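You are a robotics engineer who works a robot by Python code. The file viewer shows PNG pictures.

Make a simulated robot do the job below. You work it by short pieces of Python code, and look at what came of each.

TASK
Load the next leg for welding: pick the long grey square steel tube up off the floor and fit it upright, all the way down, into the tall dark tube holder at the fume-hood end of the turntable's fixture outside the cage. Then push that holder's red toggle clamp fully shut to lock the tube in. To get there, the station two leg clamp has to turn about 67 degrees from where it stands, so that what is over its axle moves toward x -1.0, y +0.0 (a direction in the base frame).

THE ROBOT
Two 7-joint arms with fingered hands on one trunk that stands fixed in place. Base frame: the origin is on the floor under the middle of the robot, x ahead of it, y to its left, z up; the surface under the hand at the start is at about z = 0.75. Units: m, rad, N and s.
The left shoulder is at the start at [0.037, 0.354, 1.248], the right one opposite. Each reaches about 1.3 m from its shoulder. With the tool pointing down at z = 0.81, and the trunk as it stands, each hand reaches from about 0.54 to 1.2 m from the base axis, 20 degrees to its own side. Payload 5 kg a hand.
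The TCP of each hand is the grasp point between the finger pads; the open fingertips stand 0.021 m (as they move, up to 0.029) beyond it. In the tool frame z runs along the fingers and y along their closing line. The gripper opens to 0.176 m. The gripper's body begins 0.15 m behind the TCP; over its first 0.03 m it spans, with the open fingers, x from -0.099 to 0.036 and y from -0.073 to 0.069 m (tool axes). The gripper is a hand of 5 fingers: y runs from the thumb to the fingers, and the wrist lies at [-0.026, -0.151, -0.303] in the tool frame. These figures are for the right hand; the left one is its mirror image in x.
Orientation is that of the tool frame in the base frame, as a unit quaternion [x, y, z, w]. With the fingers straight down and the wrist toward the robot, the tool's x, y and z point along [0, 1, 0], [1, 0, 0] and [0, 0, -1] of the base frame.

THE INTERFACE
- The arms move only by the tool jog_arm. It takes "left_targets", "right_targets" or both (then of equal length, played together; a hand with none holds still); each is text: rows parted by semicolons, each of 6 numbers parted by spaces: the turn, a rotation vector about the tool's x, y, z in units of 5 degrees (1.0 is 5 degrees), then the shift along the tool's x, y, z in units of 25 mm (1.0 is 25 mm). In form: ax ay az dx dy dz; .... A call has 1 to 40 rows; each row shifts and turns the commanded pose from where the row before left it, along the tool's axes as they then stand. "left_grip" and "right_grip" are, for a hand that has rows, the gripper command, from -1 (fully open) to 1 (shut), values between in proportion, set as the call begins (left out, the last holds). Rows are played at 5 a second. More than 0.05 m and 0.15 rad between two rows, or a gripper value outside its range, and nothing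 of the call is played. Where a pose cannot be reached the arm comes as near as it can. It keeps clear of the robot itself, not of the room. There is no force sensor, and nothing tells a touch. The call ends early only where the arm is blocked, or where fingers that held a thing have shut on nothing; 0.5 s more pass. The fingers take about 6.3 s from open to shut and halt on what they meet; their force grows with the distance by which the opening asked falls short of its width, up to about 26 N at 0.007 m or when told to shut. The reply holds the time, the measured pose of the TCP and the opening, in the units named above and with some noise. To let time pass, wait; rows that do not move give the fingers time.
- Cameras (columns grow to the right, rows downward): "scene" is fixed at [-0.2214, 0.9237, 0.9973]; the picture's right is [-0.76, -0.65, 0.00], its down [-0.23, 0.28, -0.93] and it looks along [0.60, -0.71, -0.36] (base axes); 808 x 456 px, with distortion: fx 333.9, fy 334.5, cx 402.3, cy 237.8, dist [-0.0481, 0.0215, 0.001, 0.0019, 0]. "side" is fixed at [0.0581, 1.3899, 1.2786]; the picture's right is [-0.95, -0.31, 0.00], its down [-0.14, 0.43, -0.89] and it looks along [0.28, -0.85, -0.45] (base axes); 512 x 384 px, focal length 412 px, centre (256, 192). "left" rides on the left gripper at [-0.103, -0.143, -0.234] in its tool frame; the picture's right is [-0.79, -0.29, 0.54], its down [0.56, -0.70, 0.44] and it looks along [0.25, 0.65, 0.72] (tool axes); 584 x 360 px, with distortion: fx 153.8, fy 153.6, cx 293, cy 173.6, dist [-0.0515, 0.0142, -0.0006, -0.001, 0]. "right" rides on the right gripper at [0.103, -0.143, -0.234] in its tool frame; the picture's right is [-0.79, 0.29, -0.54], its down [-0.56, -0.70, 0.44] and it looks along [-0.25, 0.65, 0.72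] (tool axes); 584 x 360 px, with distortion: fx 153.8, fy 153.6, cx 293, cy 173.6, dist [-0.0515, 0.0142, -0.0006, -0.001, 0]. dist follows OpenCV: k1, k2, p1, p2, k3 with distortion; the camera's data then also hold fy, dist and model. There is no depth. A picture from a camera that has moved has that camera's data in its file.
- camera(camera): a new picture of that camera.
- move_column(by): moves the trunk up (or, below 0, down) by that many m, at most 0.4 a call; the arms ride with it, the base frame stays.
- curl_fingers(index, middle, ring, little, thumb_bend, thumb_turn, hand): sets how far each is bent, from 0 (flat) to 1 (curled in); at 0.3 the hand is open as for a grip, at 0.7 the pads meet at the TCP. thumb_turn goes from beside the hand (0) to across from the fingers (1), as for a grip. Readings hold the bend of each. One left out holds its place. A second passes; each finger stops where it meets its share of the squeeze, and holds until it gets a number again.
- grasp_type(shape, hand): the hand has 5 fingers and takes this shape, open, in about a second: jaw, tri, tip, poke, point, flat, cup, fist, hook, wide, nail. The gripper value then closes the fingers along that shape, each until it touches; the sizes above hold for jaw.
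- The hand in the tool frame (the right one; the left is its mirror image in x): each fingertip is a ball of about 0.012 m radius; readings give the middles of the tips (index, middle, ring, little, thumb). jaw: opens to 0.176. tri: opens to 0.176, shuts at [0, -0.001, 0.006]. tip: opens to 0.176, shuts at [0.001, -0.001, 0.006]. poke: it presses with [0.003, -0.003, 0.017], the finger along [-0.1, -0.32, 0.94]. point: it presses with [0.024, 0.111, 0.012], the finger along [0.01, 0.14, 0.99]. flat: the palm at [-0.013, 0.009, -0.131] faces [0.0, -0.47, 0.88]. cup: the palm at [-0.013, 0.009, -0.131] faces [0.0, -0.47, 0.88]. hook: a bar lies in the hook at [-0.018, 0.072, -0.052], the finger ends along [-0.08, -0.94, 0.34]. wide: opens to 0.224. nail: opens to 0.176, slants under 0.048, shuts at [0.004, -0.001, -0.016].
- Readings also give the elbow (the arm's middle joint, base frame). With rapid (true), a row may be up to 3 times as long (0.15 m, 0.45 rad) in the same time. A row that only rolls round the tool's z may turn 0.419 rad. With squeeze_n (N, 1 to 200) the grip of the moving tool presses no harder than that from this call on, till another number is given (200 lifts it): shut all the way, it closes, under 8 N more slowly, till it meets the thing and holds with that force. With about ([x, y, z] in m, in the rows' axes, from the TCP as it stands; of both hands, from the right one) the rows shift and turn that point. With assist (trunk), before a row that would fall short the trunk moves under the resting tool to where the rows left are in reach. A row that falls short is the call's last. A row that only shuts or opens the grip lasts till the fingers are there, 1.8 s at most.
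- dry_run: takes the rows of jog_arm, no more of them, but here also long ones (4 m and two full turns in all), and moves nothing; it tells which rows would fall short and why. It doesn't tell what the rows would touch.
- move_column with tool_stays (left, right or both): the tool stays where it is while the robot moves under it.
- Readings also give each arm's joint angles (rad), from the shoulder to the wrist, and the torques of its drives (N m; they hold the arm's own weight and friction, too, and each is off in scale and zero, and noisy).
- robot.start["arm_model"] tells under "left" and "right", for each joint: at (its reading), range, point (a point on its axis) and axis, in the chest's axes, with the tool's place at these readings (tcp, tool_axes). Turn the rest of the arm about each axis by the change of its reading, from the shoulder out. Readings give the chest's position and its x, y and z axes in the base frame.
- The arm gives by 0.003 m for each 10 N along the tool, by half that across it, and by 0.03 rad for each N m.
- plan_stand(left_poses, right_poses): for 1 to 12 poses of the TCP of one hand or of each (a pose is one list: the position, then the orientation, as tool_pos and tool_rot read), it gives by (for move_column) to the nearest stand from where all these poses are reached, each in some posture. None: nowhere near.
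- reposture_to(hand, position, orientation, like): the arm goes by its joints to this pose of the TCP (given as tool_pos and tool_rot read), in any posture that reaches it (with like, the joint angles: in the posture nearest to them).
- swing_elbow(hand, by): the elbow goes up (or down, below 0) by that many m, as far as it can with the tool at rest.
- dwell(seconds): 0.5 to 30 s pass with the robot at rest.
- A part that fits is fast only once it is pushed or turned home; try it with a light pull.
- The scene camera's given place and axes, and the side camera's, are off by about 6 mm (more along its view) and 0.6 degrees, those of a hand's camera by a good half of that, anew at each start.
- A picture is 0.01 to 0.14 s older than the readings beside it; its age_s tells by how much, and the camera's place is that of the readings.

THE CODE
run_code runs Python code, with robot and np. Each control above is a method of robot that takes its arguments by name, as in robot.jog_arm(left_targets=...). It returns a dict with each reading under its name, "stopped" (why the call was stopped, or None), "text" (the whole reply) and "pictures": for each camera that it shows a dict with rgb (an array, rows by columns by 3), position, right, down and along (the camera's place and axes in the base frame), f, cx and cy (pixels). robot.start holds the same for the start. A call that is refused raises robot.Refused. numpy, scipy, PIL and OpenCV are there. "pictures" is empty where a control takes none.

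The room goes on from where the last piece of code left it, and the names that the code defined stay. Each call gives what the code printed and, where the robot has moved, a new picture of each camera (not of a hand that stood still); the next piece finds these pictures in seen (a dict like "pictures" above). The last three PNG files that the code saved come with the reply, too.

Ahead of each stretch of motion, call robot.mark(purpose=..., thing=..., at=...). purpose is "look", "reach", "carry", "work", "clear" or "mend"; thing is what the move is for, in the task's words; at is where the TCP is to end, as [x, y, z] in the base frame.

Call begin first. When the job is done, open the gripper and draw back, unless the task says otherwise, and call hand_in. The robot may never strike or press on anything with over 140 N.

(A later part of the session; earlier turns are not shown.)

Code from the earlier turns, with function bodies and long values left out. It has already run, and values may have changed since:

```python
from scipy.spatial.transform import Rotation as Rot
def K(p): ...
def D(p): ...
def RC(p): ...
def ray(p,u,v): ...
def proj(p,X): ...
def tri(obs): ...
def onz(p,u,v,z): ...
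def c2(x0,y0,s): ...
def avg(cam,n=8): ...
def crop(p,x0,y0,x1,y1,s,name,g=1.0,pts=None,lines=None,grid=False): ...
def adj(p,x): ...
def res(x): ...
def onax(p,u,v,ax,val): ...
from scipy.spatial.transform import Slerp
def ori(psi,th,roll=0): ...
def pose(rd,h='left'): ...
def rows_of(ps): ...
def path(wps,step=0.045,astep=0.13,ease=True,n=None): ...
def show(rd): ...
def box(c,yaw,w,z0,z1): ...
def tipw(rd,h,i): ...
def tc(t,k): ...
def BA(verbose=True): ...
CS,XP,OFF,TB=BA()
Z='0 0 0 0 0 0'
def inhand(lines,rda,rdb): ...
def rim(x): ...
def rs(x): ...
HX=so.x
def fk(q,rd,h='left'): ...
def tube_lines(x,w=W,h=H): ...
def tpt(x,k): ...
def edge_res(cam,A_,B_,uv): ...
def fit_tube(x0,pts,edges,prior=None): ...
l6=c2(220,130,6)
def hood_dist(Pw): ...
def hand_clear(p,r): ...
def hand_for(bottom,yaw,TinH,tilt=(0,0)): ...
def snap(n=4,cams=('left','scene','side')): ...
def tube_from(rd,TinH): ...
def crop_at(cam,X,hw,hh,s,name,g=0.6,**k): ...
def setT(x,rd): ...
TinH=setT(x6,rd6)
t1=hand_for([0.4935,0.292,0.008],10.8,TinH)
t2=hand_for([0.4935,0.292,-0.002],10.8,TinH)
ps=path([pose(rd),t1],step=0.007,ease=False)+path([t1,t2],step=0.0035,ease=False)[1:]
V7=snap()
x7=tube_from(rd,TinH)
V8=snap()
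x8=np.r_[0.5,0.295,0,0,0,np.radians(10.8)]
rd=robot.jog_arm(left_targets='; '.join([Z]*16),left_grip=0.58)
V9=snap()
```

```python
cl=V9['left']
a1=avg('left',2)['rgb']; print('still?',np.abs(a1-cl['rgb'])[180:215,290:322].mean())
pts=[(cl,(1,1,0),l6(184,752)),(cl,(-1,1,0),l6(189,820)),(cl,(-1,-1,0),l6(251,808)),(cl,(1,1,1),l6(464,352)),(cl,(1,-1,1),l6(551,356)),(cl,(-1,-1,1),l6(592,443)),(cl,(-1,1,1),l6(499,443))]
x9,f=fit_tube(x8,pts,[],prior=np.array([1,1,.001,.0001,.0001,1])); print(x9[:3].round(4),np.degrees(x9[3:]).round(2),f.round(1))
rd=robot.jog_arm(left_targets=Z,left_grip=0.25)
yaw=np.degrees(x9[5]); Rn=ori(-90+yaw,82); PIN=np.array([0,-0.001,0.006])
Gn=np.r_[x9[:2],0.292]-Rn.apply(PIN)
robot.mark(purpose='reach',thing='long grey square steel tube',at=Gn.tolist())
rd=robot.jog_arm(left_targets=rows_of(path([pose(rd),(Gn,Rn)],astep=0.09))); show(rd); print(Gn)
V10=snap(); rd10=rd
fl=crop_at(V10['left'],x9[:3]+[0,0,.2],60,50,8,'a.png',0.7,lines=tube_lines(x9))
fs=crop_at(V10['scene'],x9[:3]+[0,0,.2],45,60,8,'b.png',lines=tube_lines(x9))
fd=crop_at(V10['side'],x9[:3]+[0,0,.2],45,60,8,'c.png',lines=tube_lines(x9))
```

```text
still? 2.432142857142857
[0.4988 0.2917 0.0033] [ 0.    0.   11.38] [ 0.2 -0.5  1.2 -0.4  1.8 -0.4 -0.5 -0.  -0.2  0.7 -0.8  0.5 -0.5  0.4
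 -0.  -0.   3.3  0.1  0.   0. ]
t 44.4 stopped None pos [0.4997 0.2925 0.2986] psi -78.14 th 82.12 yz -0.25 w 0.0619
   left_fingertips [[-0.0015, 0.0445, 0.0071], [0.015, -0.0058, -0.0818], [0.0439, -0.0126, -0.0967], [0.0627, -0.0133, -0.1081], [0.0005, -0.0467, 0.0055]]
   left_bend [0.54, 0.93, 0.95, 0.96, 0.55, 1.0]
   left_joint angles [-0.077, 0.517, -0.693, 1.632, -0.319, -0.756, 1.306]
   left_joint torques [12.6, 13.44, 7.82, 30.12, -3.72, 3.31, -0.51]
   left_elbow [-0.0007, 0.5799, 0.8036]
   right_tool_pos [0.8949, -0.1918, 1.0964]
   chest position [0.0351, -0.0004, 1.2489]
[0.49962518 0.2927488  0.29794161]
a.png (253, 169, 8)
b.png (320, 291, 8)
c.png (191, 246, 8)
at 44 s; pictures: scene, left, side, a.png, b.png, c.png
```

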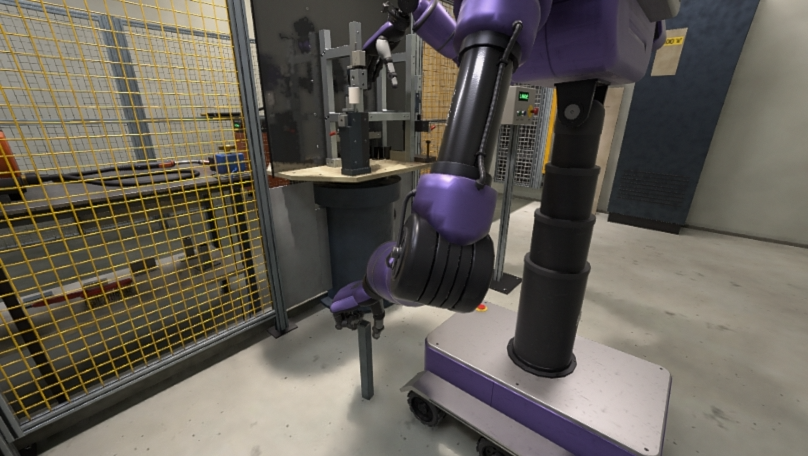

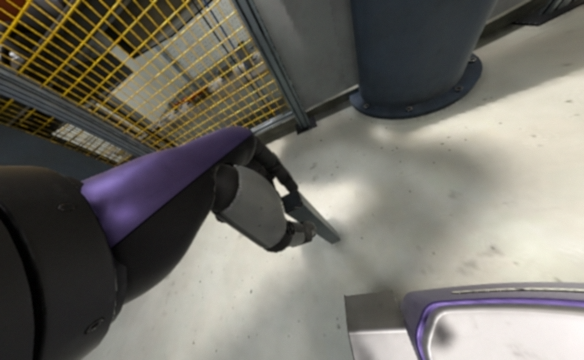

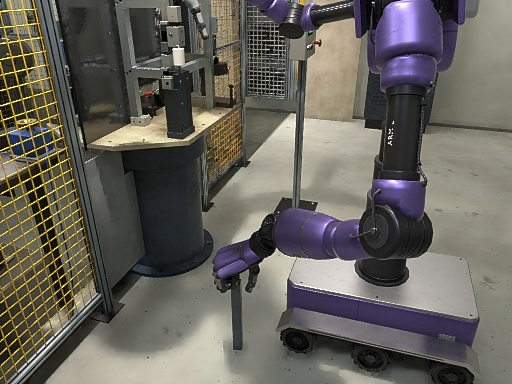

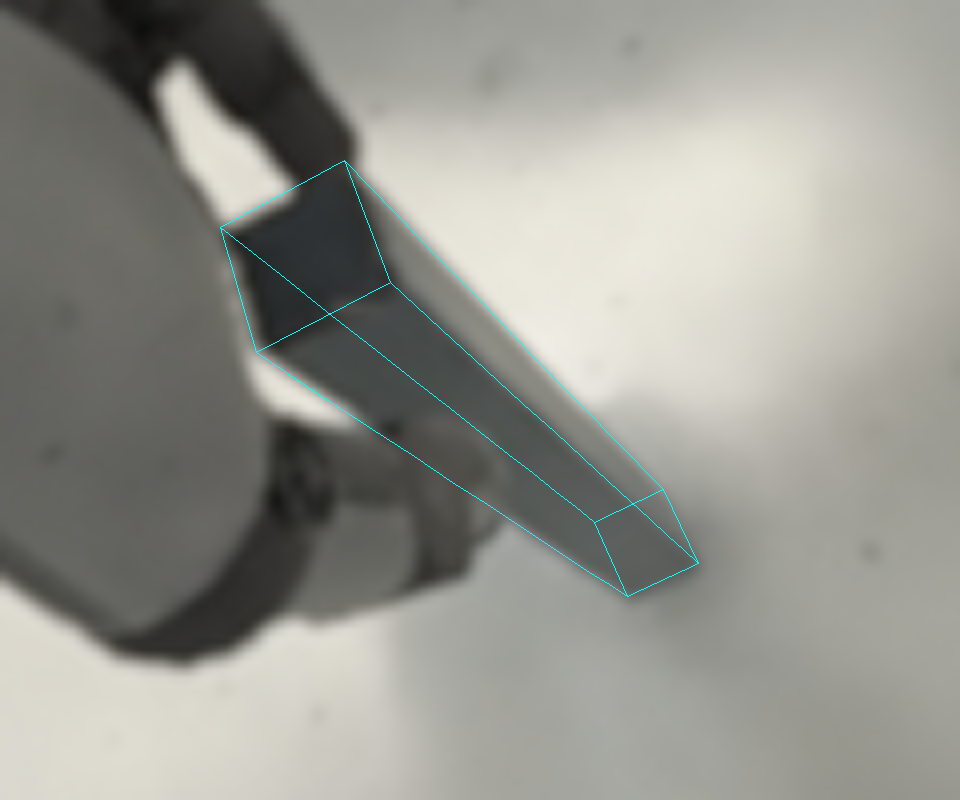

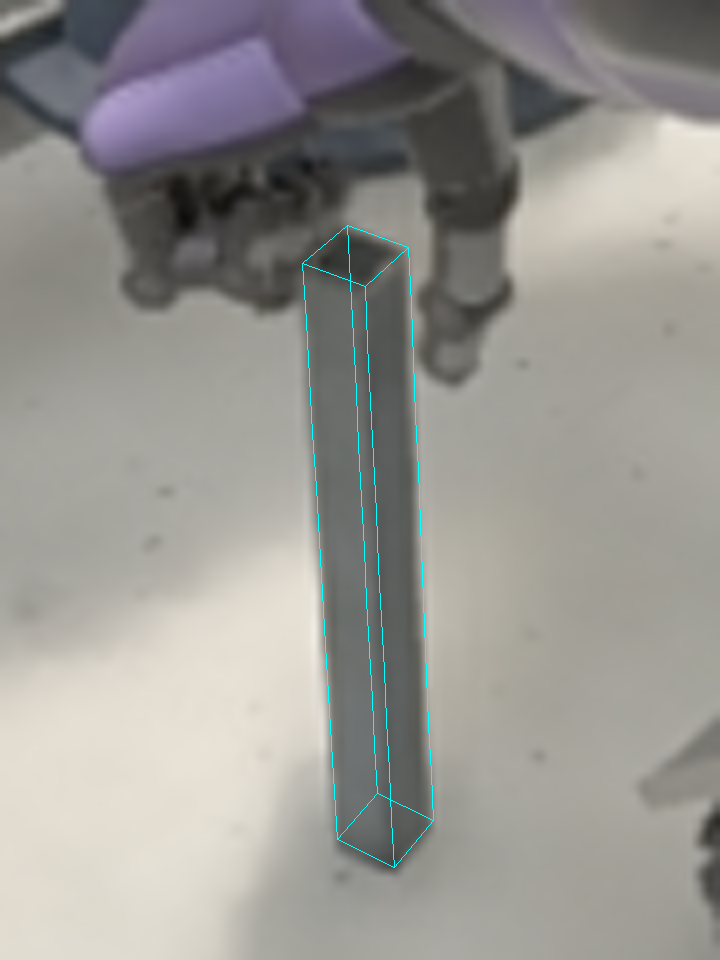

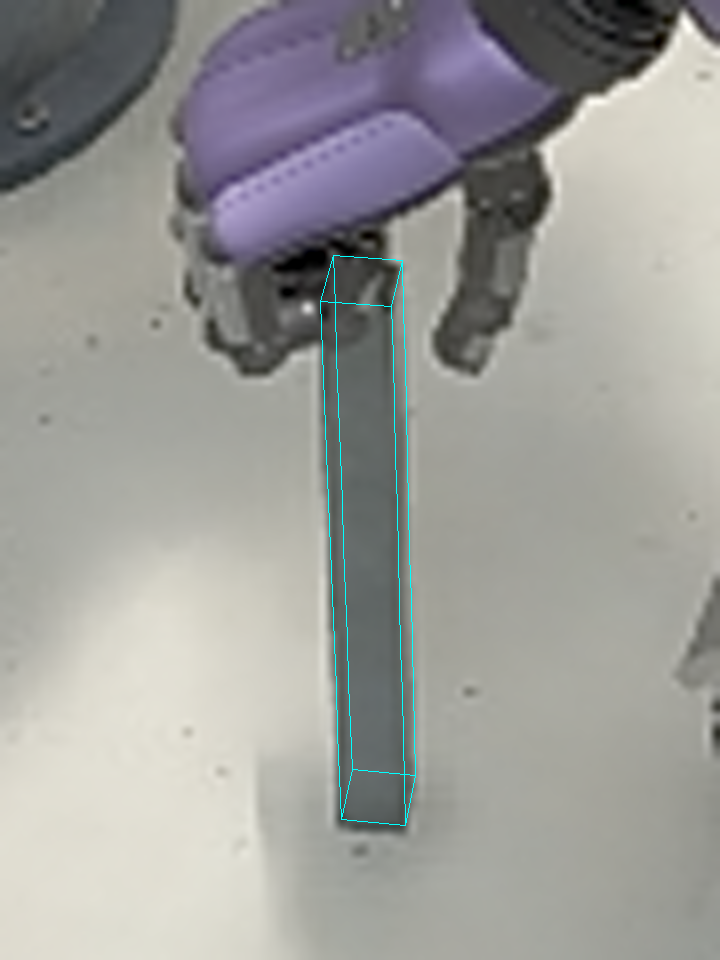

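```python
cl9=V9['left']; cl=V10['left']
pts=[(cl9,(1,1,0),l6(184,752)),(cl9,(-1,1,0),l6(189,820)),(cl9,(-1,-1,0),l6(251,808)),(cl9,(1,1,1),l6(464,352)),(cl9,(1,-1,1),l6(551,356)),(cl9,(-1,-1,1),l6(592,443)),(cl9,(-1,1,1),l6(499,443)),
(cl,(1,1,1),fl(226,235)),(cl,(1,-1,1),fl(346,166)),(cl,(-1,-1,1),fl(394,287)),(cl,(-1,1,1),fl(260,354)),(cl,(1,-1,0),fl(662,488)),(cl,(-1,-1,0),fl(697,563)),(cl,(-1,1,0),fl(628,597))]
x10,f=fit_tube(x9,pts,[],prior=np.array([1,1,.01,.0001,.0001,1])); print(x10[:3].round(4),np.degrees(x10[3:]).round(2),f.round(1))
tt=[Rot.from_rotvec(x10[3:]).inv().apply(tipw(rd,'left',i)-x10[:3]).round(4) for i in (0,4)]; print(tt)
if abs(np.mean(tt,0)[1])<0.0015:
    rd=robot.jog_arm(left_targets='; '.join([Z]*2),left_grip=1); show(rd); rd11=rd
    print([Rot.from_rotvec(x10[3:]).inv().apply(tipw(rd,'left',i)-x10[:3]).round(4) for i in (0,4)])
    V11=snap(cams=('left',)); crop(V11['left'],253,169,373,269,8,'a.png',0.7,lines=tube_lines(x10))
```

```text
[0.4985 0.2916 0.0031] [ 0.   -0.   11.58] [ 0.2 -0.1  1.4 -0.   1.9 -0.1 -0.4  0.6 -0.2  1.1 -0.7  1.  -0.2  1.1
 -1.4 -1.8 -0.2 -1.4 -0.6 -1.  -0.7  0.1  0.5  0.8  0.7  0.4  0.1  0.2
 -0.  -0.  -0.   0.1 -0.   0. ]
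[array([ 0.0458, -0.0016,  0.2884]), array([-4.540e-02,  2.000e-04,  2.901e-01])]
t 47.3 stopped None pos [0.4996 0.2921 0.2981] psi -78.21 th 82.02 yz -0.17 w 0.0292
   left_fingertips [[-0.0025, 0.0256, 0.0071], [0.0144, -0.004, -0.1022], [0.044, -0.008, -0.1153], [0.065, -0.0087, -0.1223], [0.0005, -0.0295, 0.0048]]
   left_bend [0.64, 1.0, 1.0, 1.0, 0.63, 1.0]
   left_joint angles [-0.077, 0.517, -0.695, 1.632, -0.318, -0.752, 1.306]
   left_joint torques [12.49, 10.3, 7.76, 32.93, -3.75, 4.04, -0.34]
   left_elbow [-0.0007, 0.5799, 0.8036]
   right_tool_pos [0.895, -0.1917, 1.0963]
   chest position [0.0353, -0.0002, 1.2489]
[array([ 0.0268, -0.0031,  0.2882]), array([-0.0283,  0.    ,  0.2902])]
at 47 s; pictures: scene, left, side, a.png
```

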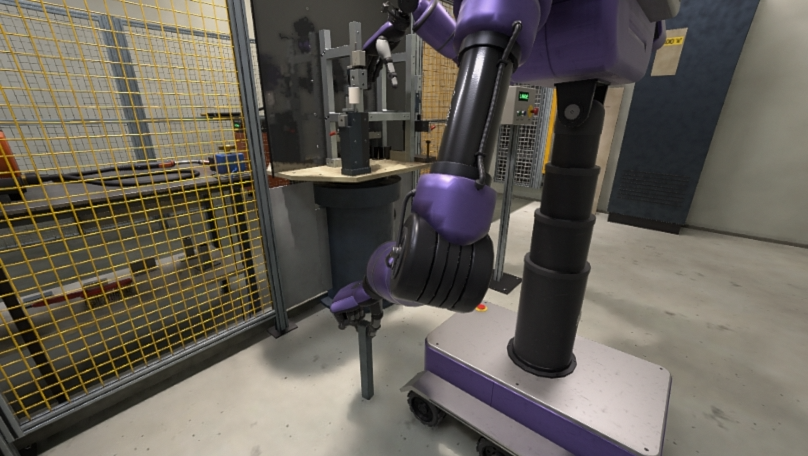

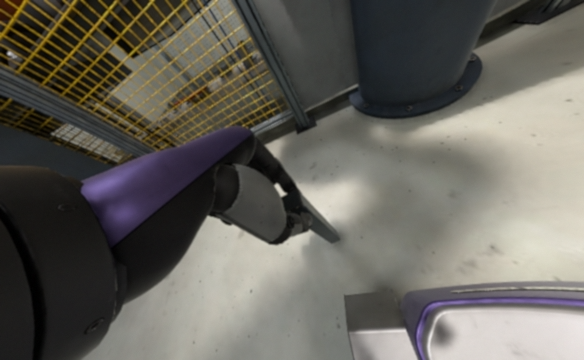

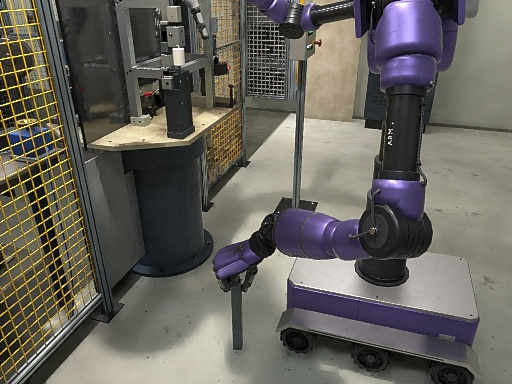

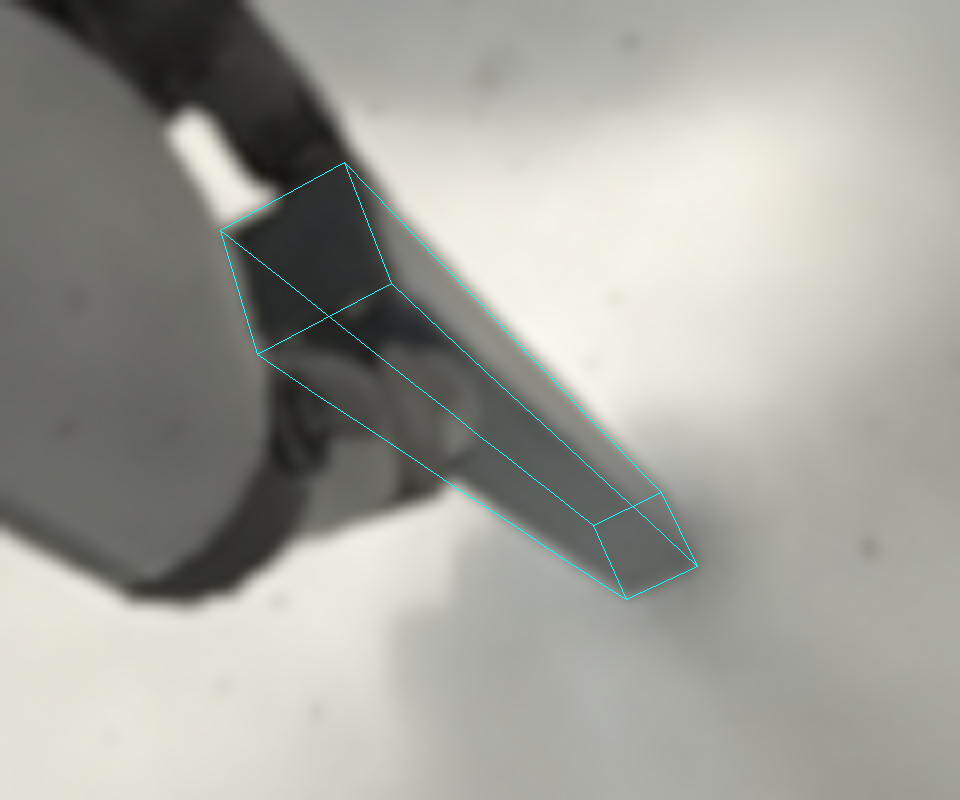

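```python
TinH=setT(x10,rd11)
robot.mark(purpose='carry',thing='long grey square steel tube',at=[0.835,0.03,1.11])
p,r_=pose(rd)
rd=robot.jog_arm(left_targets=rows_of(path([(p,r_),(p+[0,0,0.03],r_)],step=0.012,ease=False))); show(rd)
V12=snap(); rd12=rd; x12=tube_from(rd,TinH)
crop(V12['left'],253,169,373,269,8,'a.png',0.7,lines=tube_lines(x12))
fs=crop_at(V12['scene'],x12[:3]+[0,0,.2],45,60,8,'b.png',lines=tube_lines(x12))
fd=crop_at(V12['side'],x12[:3]+[0,0,.2],45,60,8,'c.png',lines=tube_lines(x12))
```

```text
t 48.4 stopped None pos [0.4987 0.2937 0.3287] psi -78.61 th 82.17 yz 0.03 w 0.0287
   left_fingertips [[-0.0025, 0.0256, 0.0071], [0.0144, -0.004, -0.1022], [0.0438, -0.0081, -0.1151], [0.065, -0.0087, -0.1223], [0.0005, -0.0295, 0.0048]]
   left_bend [0.64, 1.0, 1.0, 1.0, 0.63, 1.0]
   left_joint angles [-0.087, 0.552, -0.693, 1.719, -0.286, -0.808, 1.281]
   left_joint torques [14.71, 12.44, 9.98, 36.51, -4.58, 4.88, -0.31]
   left_elbow [-0.0012, 0.5971, 0.8122]
   right_tool_pos [0.8951, -0.1915, 1.0964]
   chest position [0.0355, -0.0001, 1.2491]
b.png (319, 284, 8)
c.png (191, 240, 8)
at 48 s; pictures: scene, left, side, a.png, b.png, c.png
```

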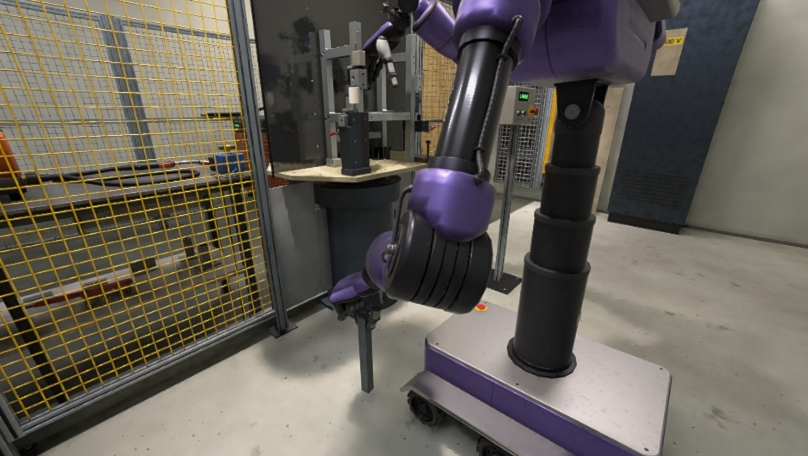

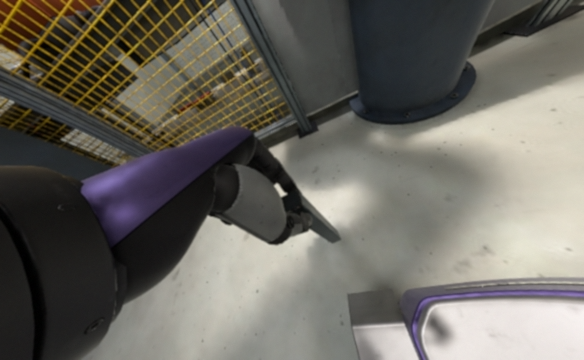

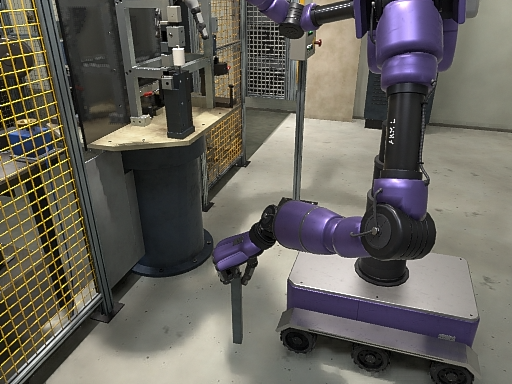

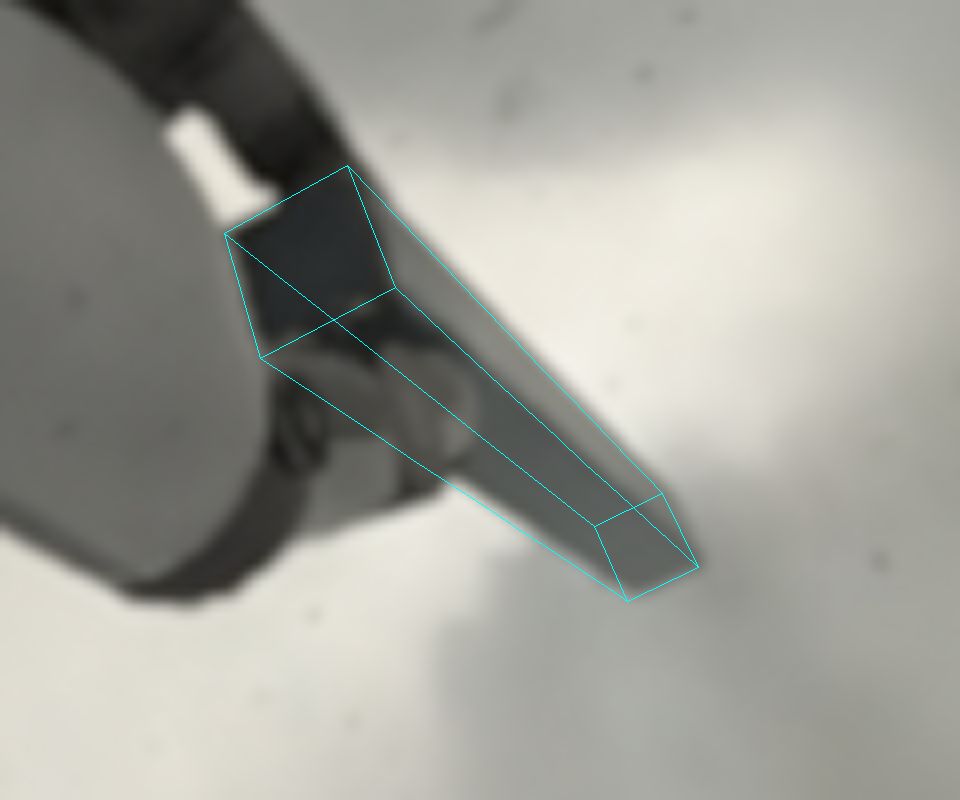

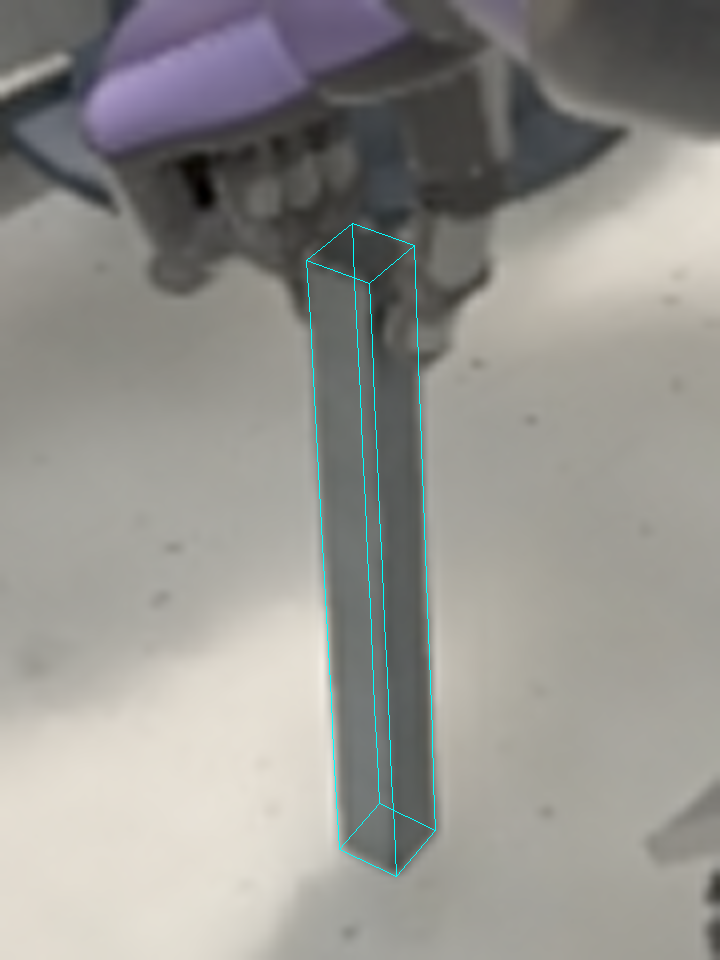

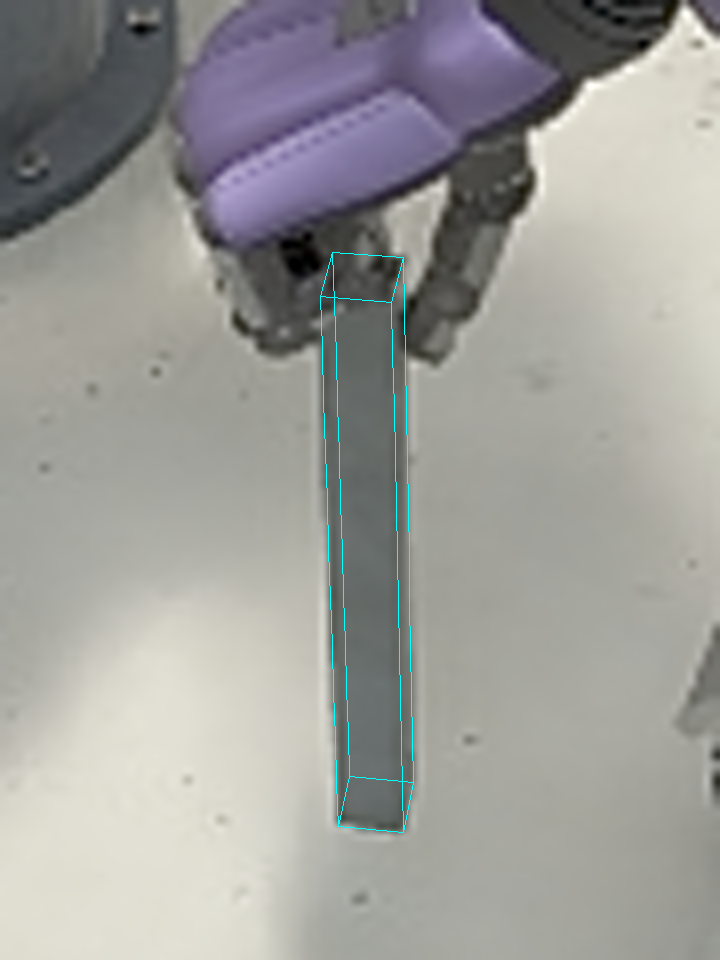

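```python
def arm_clear(rd,q=None,tcp_true=None):
    q=rd['left_joint angles'] if q is None else q
    pts,axs,tcp,T=fk(q,rd); d=(np.array(rd['left_tool_pos']) if tcp_true is None else tcp_true)-tcp
    el=pts[3]+0.6*d; wr=pts[5]+d
    s=np.linspace(0,1,20); rad=np.interp(s,[0,.15,.35,.7,.85,1],[.11,.09,.065,.072,.06,.06])
    return round(float((hood_dist(el+np.outer(s,wr-el))-rad).min()),3),el.round(3)
tg=hand_for([0.72,0.032,1.115],0,TinH); print(tg[0])
p,r_=pose(rd); sl=Slerp([0,1],Rot.concatenate([r_,tg[1]]))
ps=path([(p,r_),(np.array([0.56,0.18,0.65]),sl(.35)),(np.array([0.63,0.06,1.0]),sl(.75)),(np.array([0.67,0.035,1.3]),sl(1)),tg],step=0.04)
print(len(ps),np.min([hand_clear(*q) for q in ps],0))
t=robot.dry_run(left_targets=rows_of(ps))['text']; print(t)
if t.startswith('every row'):
    rd=robot.jog_arm(left_targets=rows_of(ps)); show(rd); print(arm_clear(rd),hand_clear(*pose(rd)))
    V13=snap(cams=('left','scene','side','right')); rd13=rd; x13=tube_from(rd,TinH); print(x13[:3],np.degrees(x13[3:]))
    crop(V13['left'],253,149,393,269,7,'a.png',0.7,lines=tube_lines(x13))
    fs=crop_at(V13['scene'],x13[:3]+[0,0,.05],45,60,8,'b.png',lines=tube_lines(x13))
    fd=crop_at(V13['side'],x13[:3]+[0,0,.05],45,60,8,'c.png',lines=tube_lines(x13))
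```

```text
[0.72118815 0.03229114 1.40996049]
32 [0.058 0.136 0.313]
every row is in reach
left fingertips at the last pose, as now bent (base frame): [[0.748, 0.033, 1.404], [0.719, 0.066, 1.51], [0.715, 0.096, 1.518], [0.714, 0.118, 1.523], [0.693, 0.035, 1.406]]
t 56.0 stopped None pos [0.723  0.0355 1.4099] psi -89.86 th 81.64 yz -0.25 w 0.0288
   left_fingertips [[-0.0025, 0.0256, 0.0071], [0.0144, -0.004, -0.1022], [0.0438, -0.0081, -0.1151], [0.065, -0.0087, -0.1223], [-0.0015, -0.0305, 0.0051]]
   left_bend [0.64, 1.0, 1.0, 1.0, 0.63, 1.0]
   left_joint angles [2.103, 0.347, -1.183, 1.559, 1.421, -1.777, 1.248]
   left_joint torques [43.77, 4.55, 22.89, -10.52, -6.04, 5.03, -0.26]
   left_elbow [0.4608, 0.4912, 1.4745]
   right_tool_pos [0.8954, -0.1939, 1.0965]
   chest position [0.0357, -0.0003, 1.2489]
(0.161, array([0.474, 0.492, 1.47 ])) [0.082 0.201 0.378]
[0.72138904 0.0332466  1.11494998] [-0.38146557  0.08186578 -0.06177764]
b.png (320, 0, 8)
c.png (149, 0, 8)
at 56 s; pictures: scene, left, side, a.png, b.png, c.png
```

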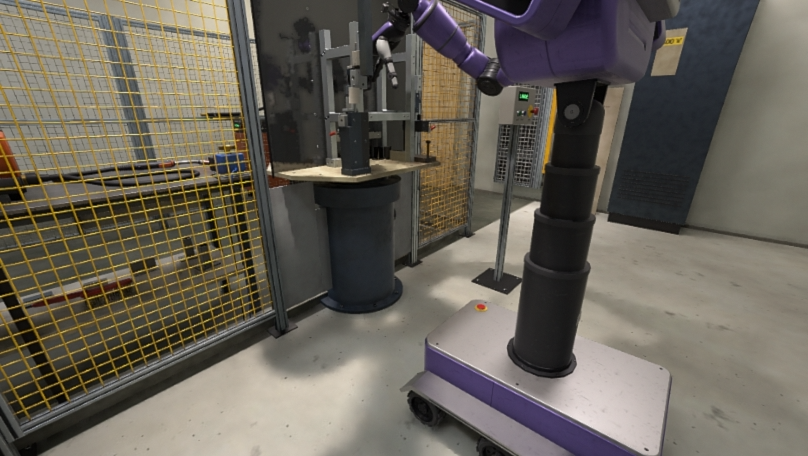

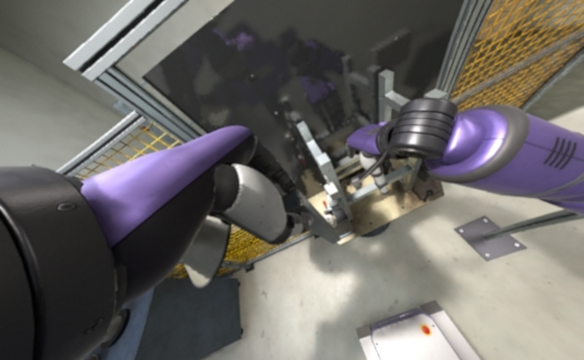

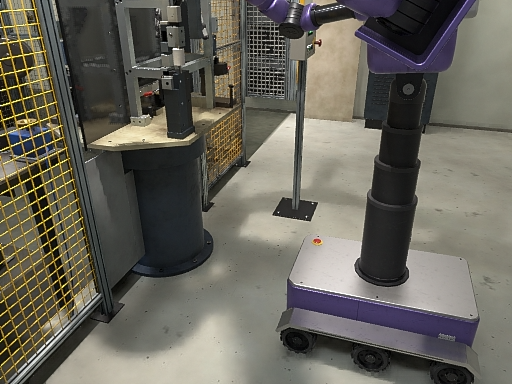

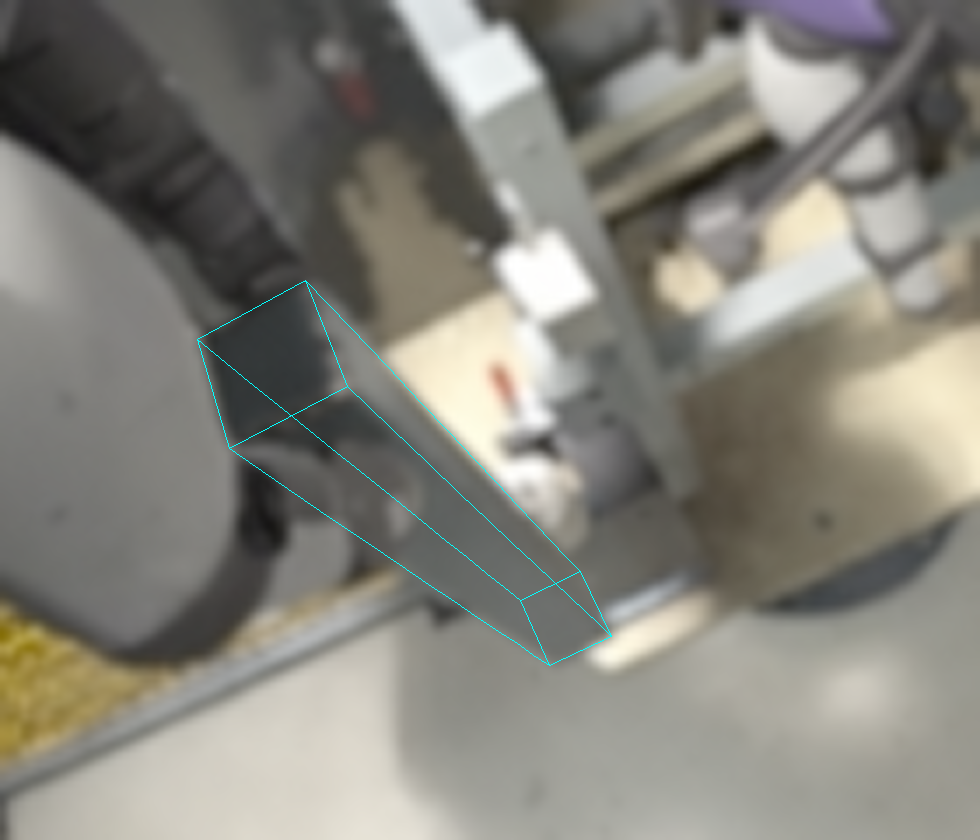

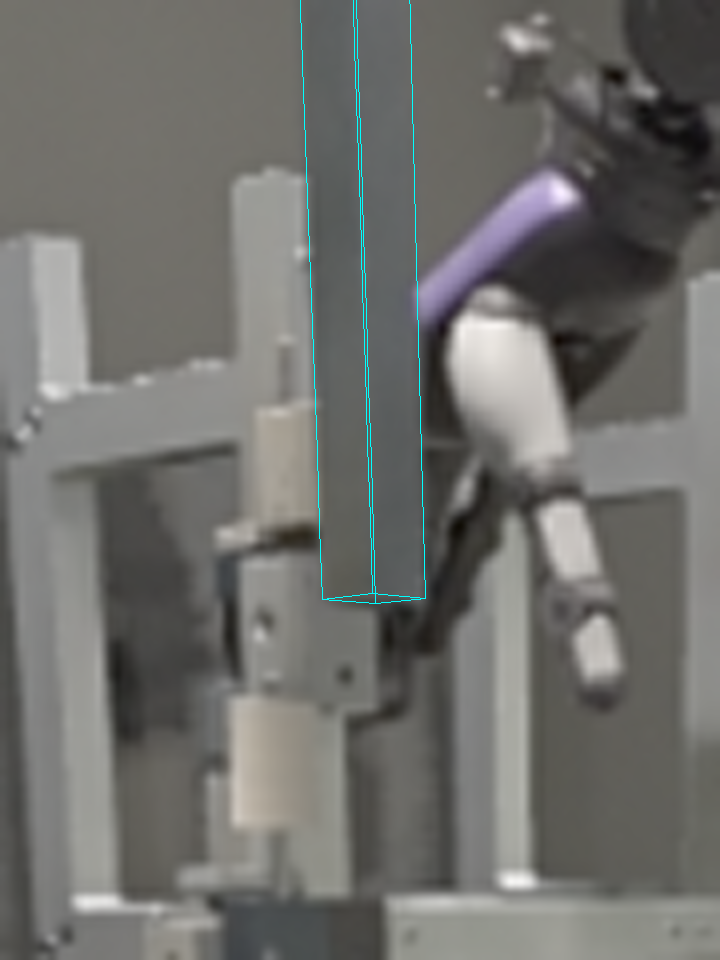

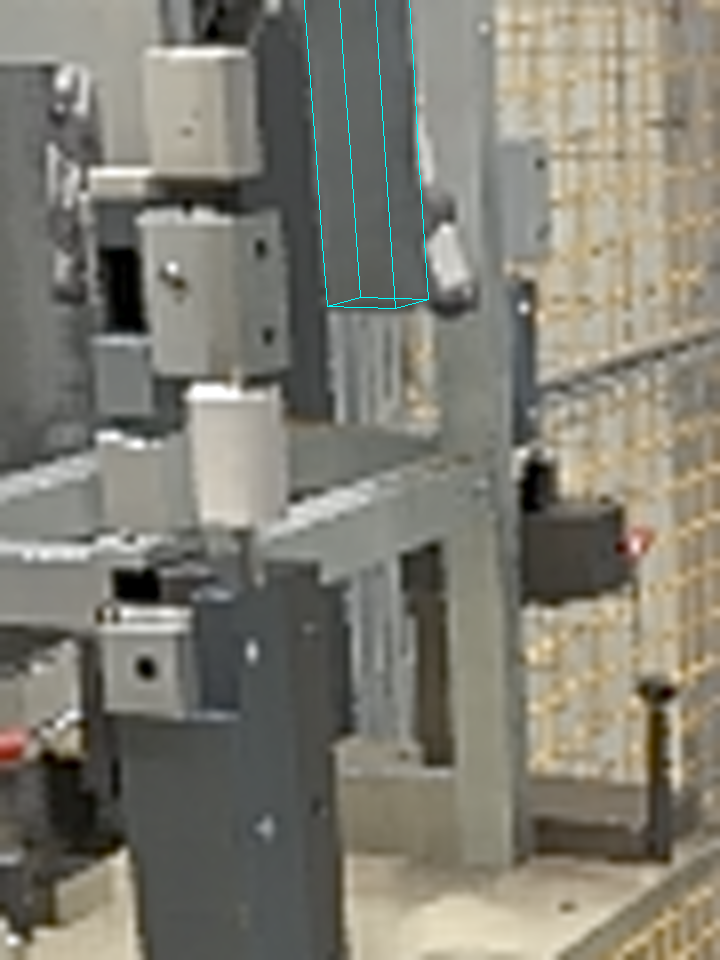

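```python
tg=hand_for([0.840,0.029,1.108],0,TinH); print(tg[0])
ps=path([pose(rd),tg],step=0.018); print(len(ps),np.min([hand_clear(*q) for q in ps],0))
crop(V13['left'],90,150,290,350,5,'h.png',0.7,lines=[rim(HX)[0]])
rd=robot.jog_arm(left_targets=rows_of(ps)); show(rd); print(arm_clear(rd),hand_clear(*pose(rd)))
V14=snap(6,cams=('left','scene','side','right')); rd14=rd; x14=tube_from(rd,TinH); print(x14[:3],np.degrees(x14[3:]))
SOCK=np.array([0.8345,0.0285,0.989])
def sock_lines(): return [box(SOCK,0,0.036,SOCK[2],SOCK[2])[0]]
crop(V14['left'],315,200,385,270,14,'a.png',0.7,lines=tube_lines(x14)+sock_lines())
crop(V14['right'],40,0,240,250,4,'b.png',0.8,lines=tube_lines(x14)+sock_lines())
```

```text
[0.84118815 0.02929114 1.40296049]
11 [0.077 0.17  0.339]
t 58.4 stopped None pos [0.8412 0.0289 1.4038] psi -89.77 th 82.13 yz -0.26 w 0.0288
   left_fingertips [[-0.0025, 0.0256, 0.0071], [0.0144, -0.004, -0.1022], [0.0438, -0.0081, -0.1151], [0.065, -0.0087, -0.1223], [-0.0015, -0.0305, 0.0051]]
   left_bend [0.64, 1.0, 1.0, 1.0, 0.63, 1.0]
   left_joint angles [2.073, 0.244, -1.232, 1.243, 1.335, -1.676, 1.028]
   left_joint torques [49.86, 7.32, 21.34, -5.32, -5.12, 6.4, -0.32]
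   left_elbow [0.481, 0.4422, 1.4691]
   right_tool_pos [0.8957, -0.1941, 1.0964]
   chest position [0.0359, -0.0001, 1.2496]
(0.113, array([0.491, 0.44 , 1.46 ])) [0.08  0.171 0.34 ]
[0.83955738 0.02917152 1.10884167] [0.10938535 0.08828293 0.01825433]
at 58 s; pictures: scene, left, side, h.png, a.png, b.png
```

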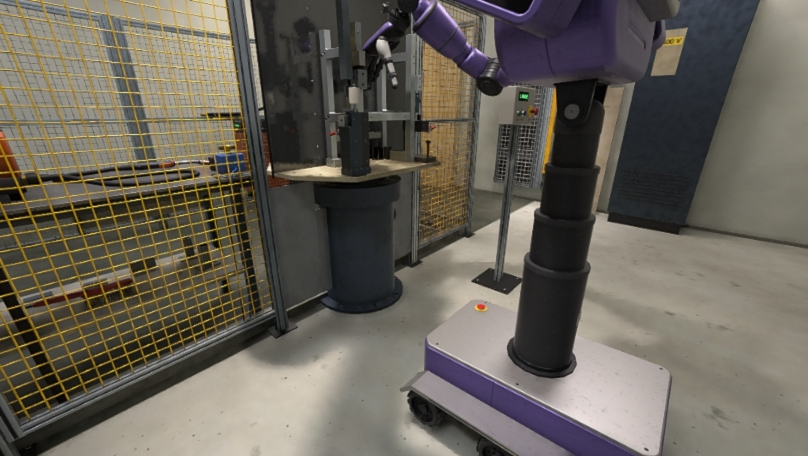

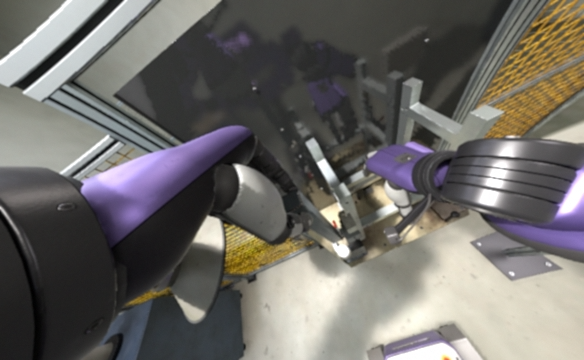

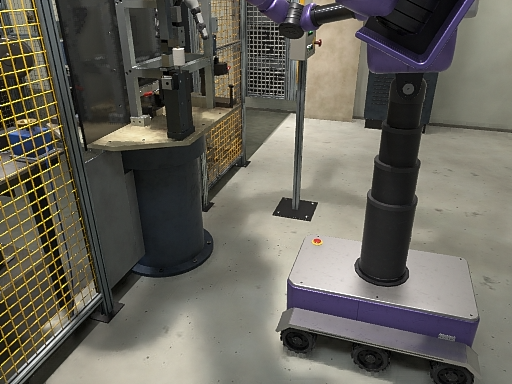

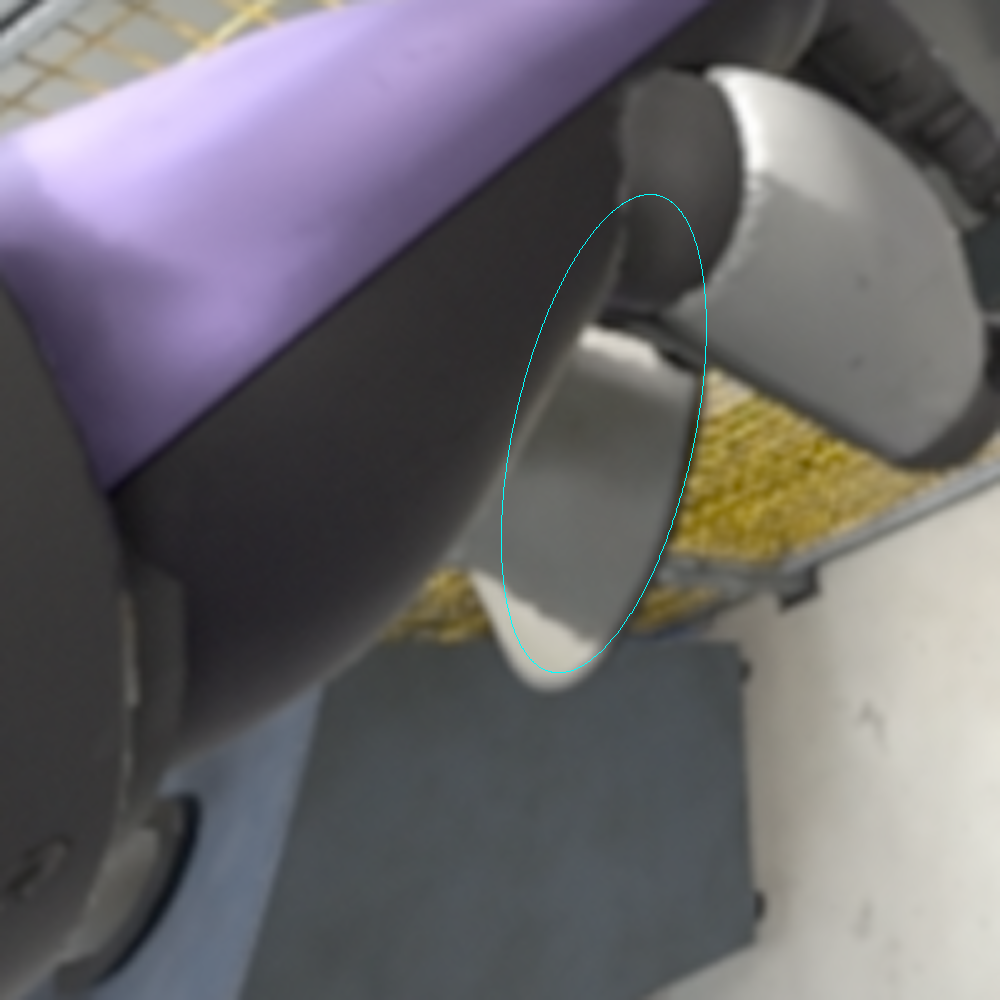

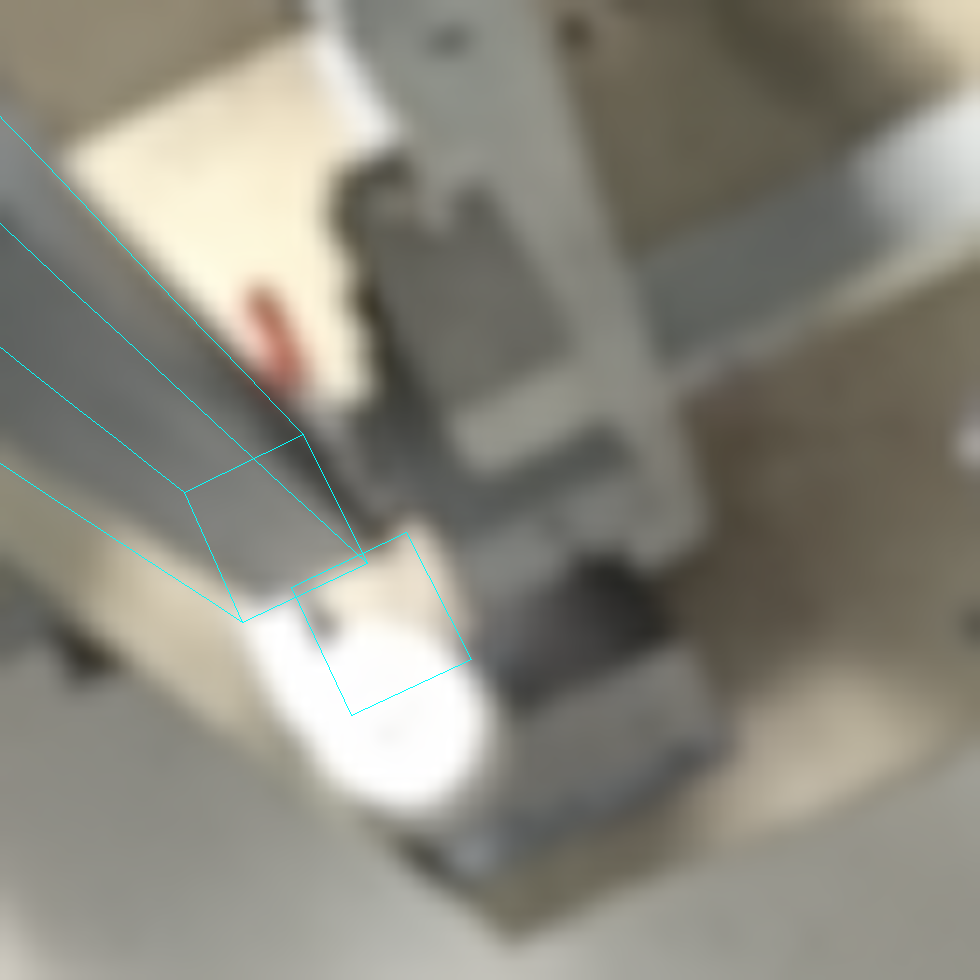

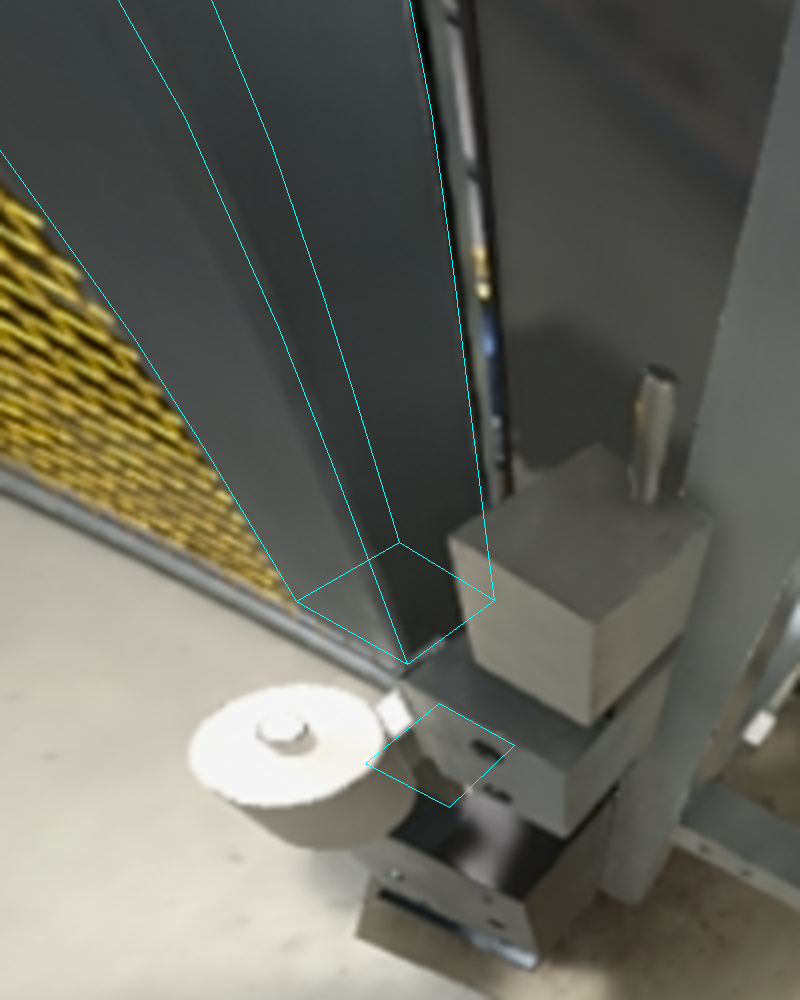

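```python
crop(CS['R'],125,165,175,220,18,'a.png',0.6,lines=sock_lines())
crop(V14['right'],125,165,175,220,18,'b.png',0.6)
crop(CS['L'],385,35,445,100,15,'c.png',0.5,lines=sock_lines())
```

```text
at 58 s; pictures: a.png, b.png, c.png
```

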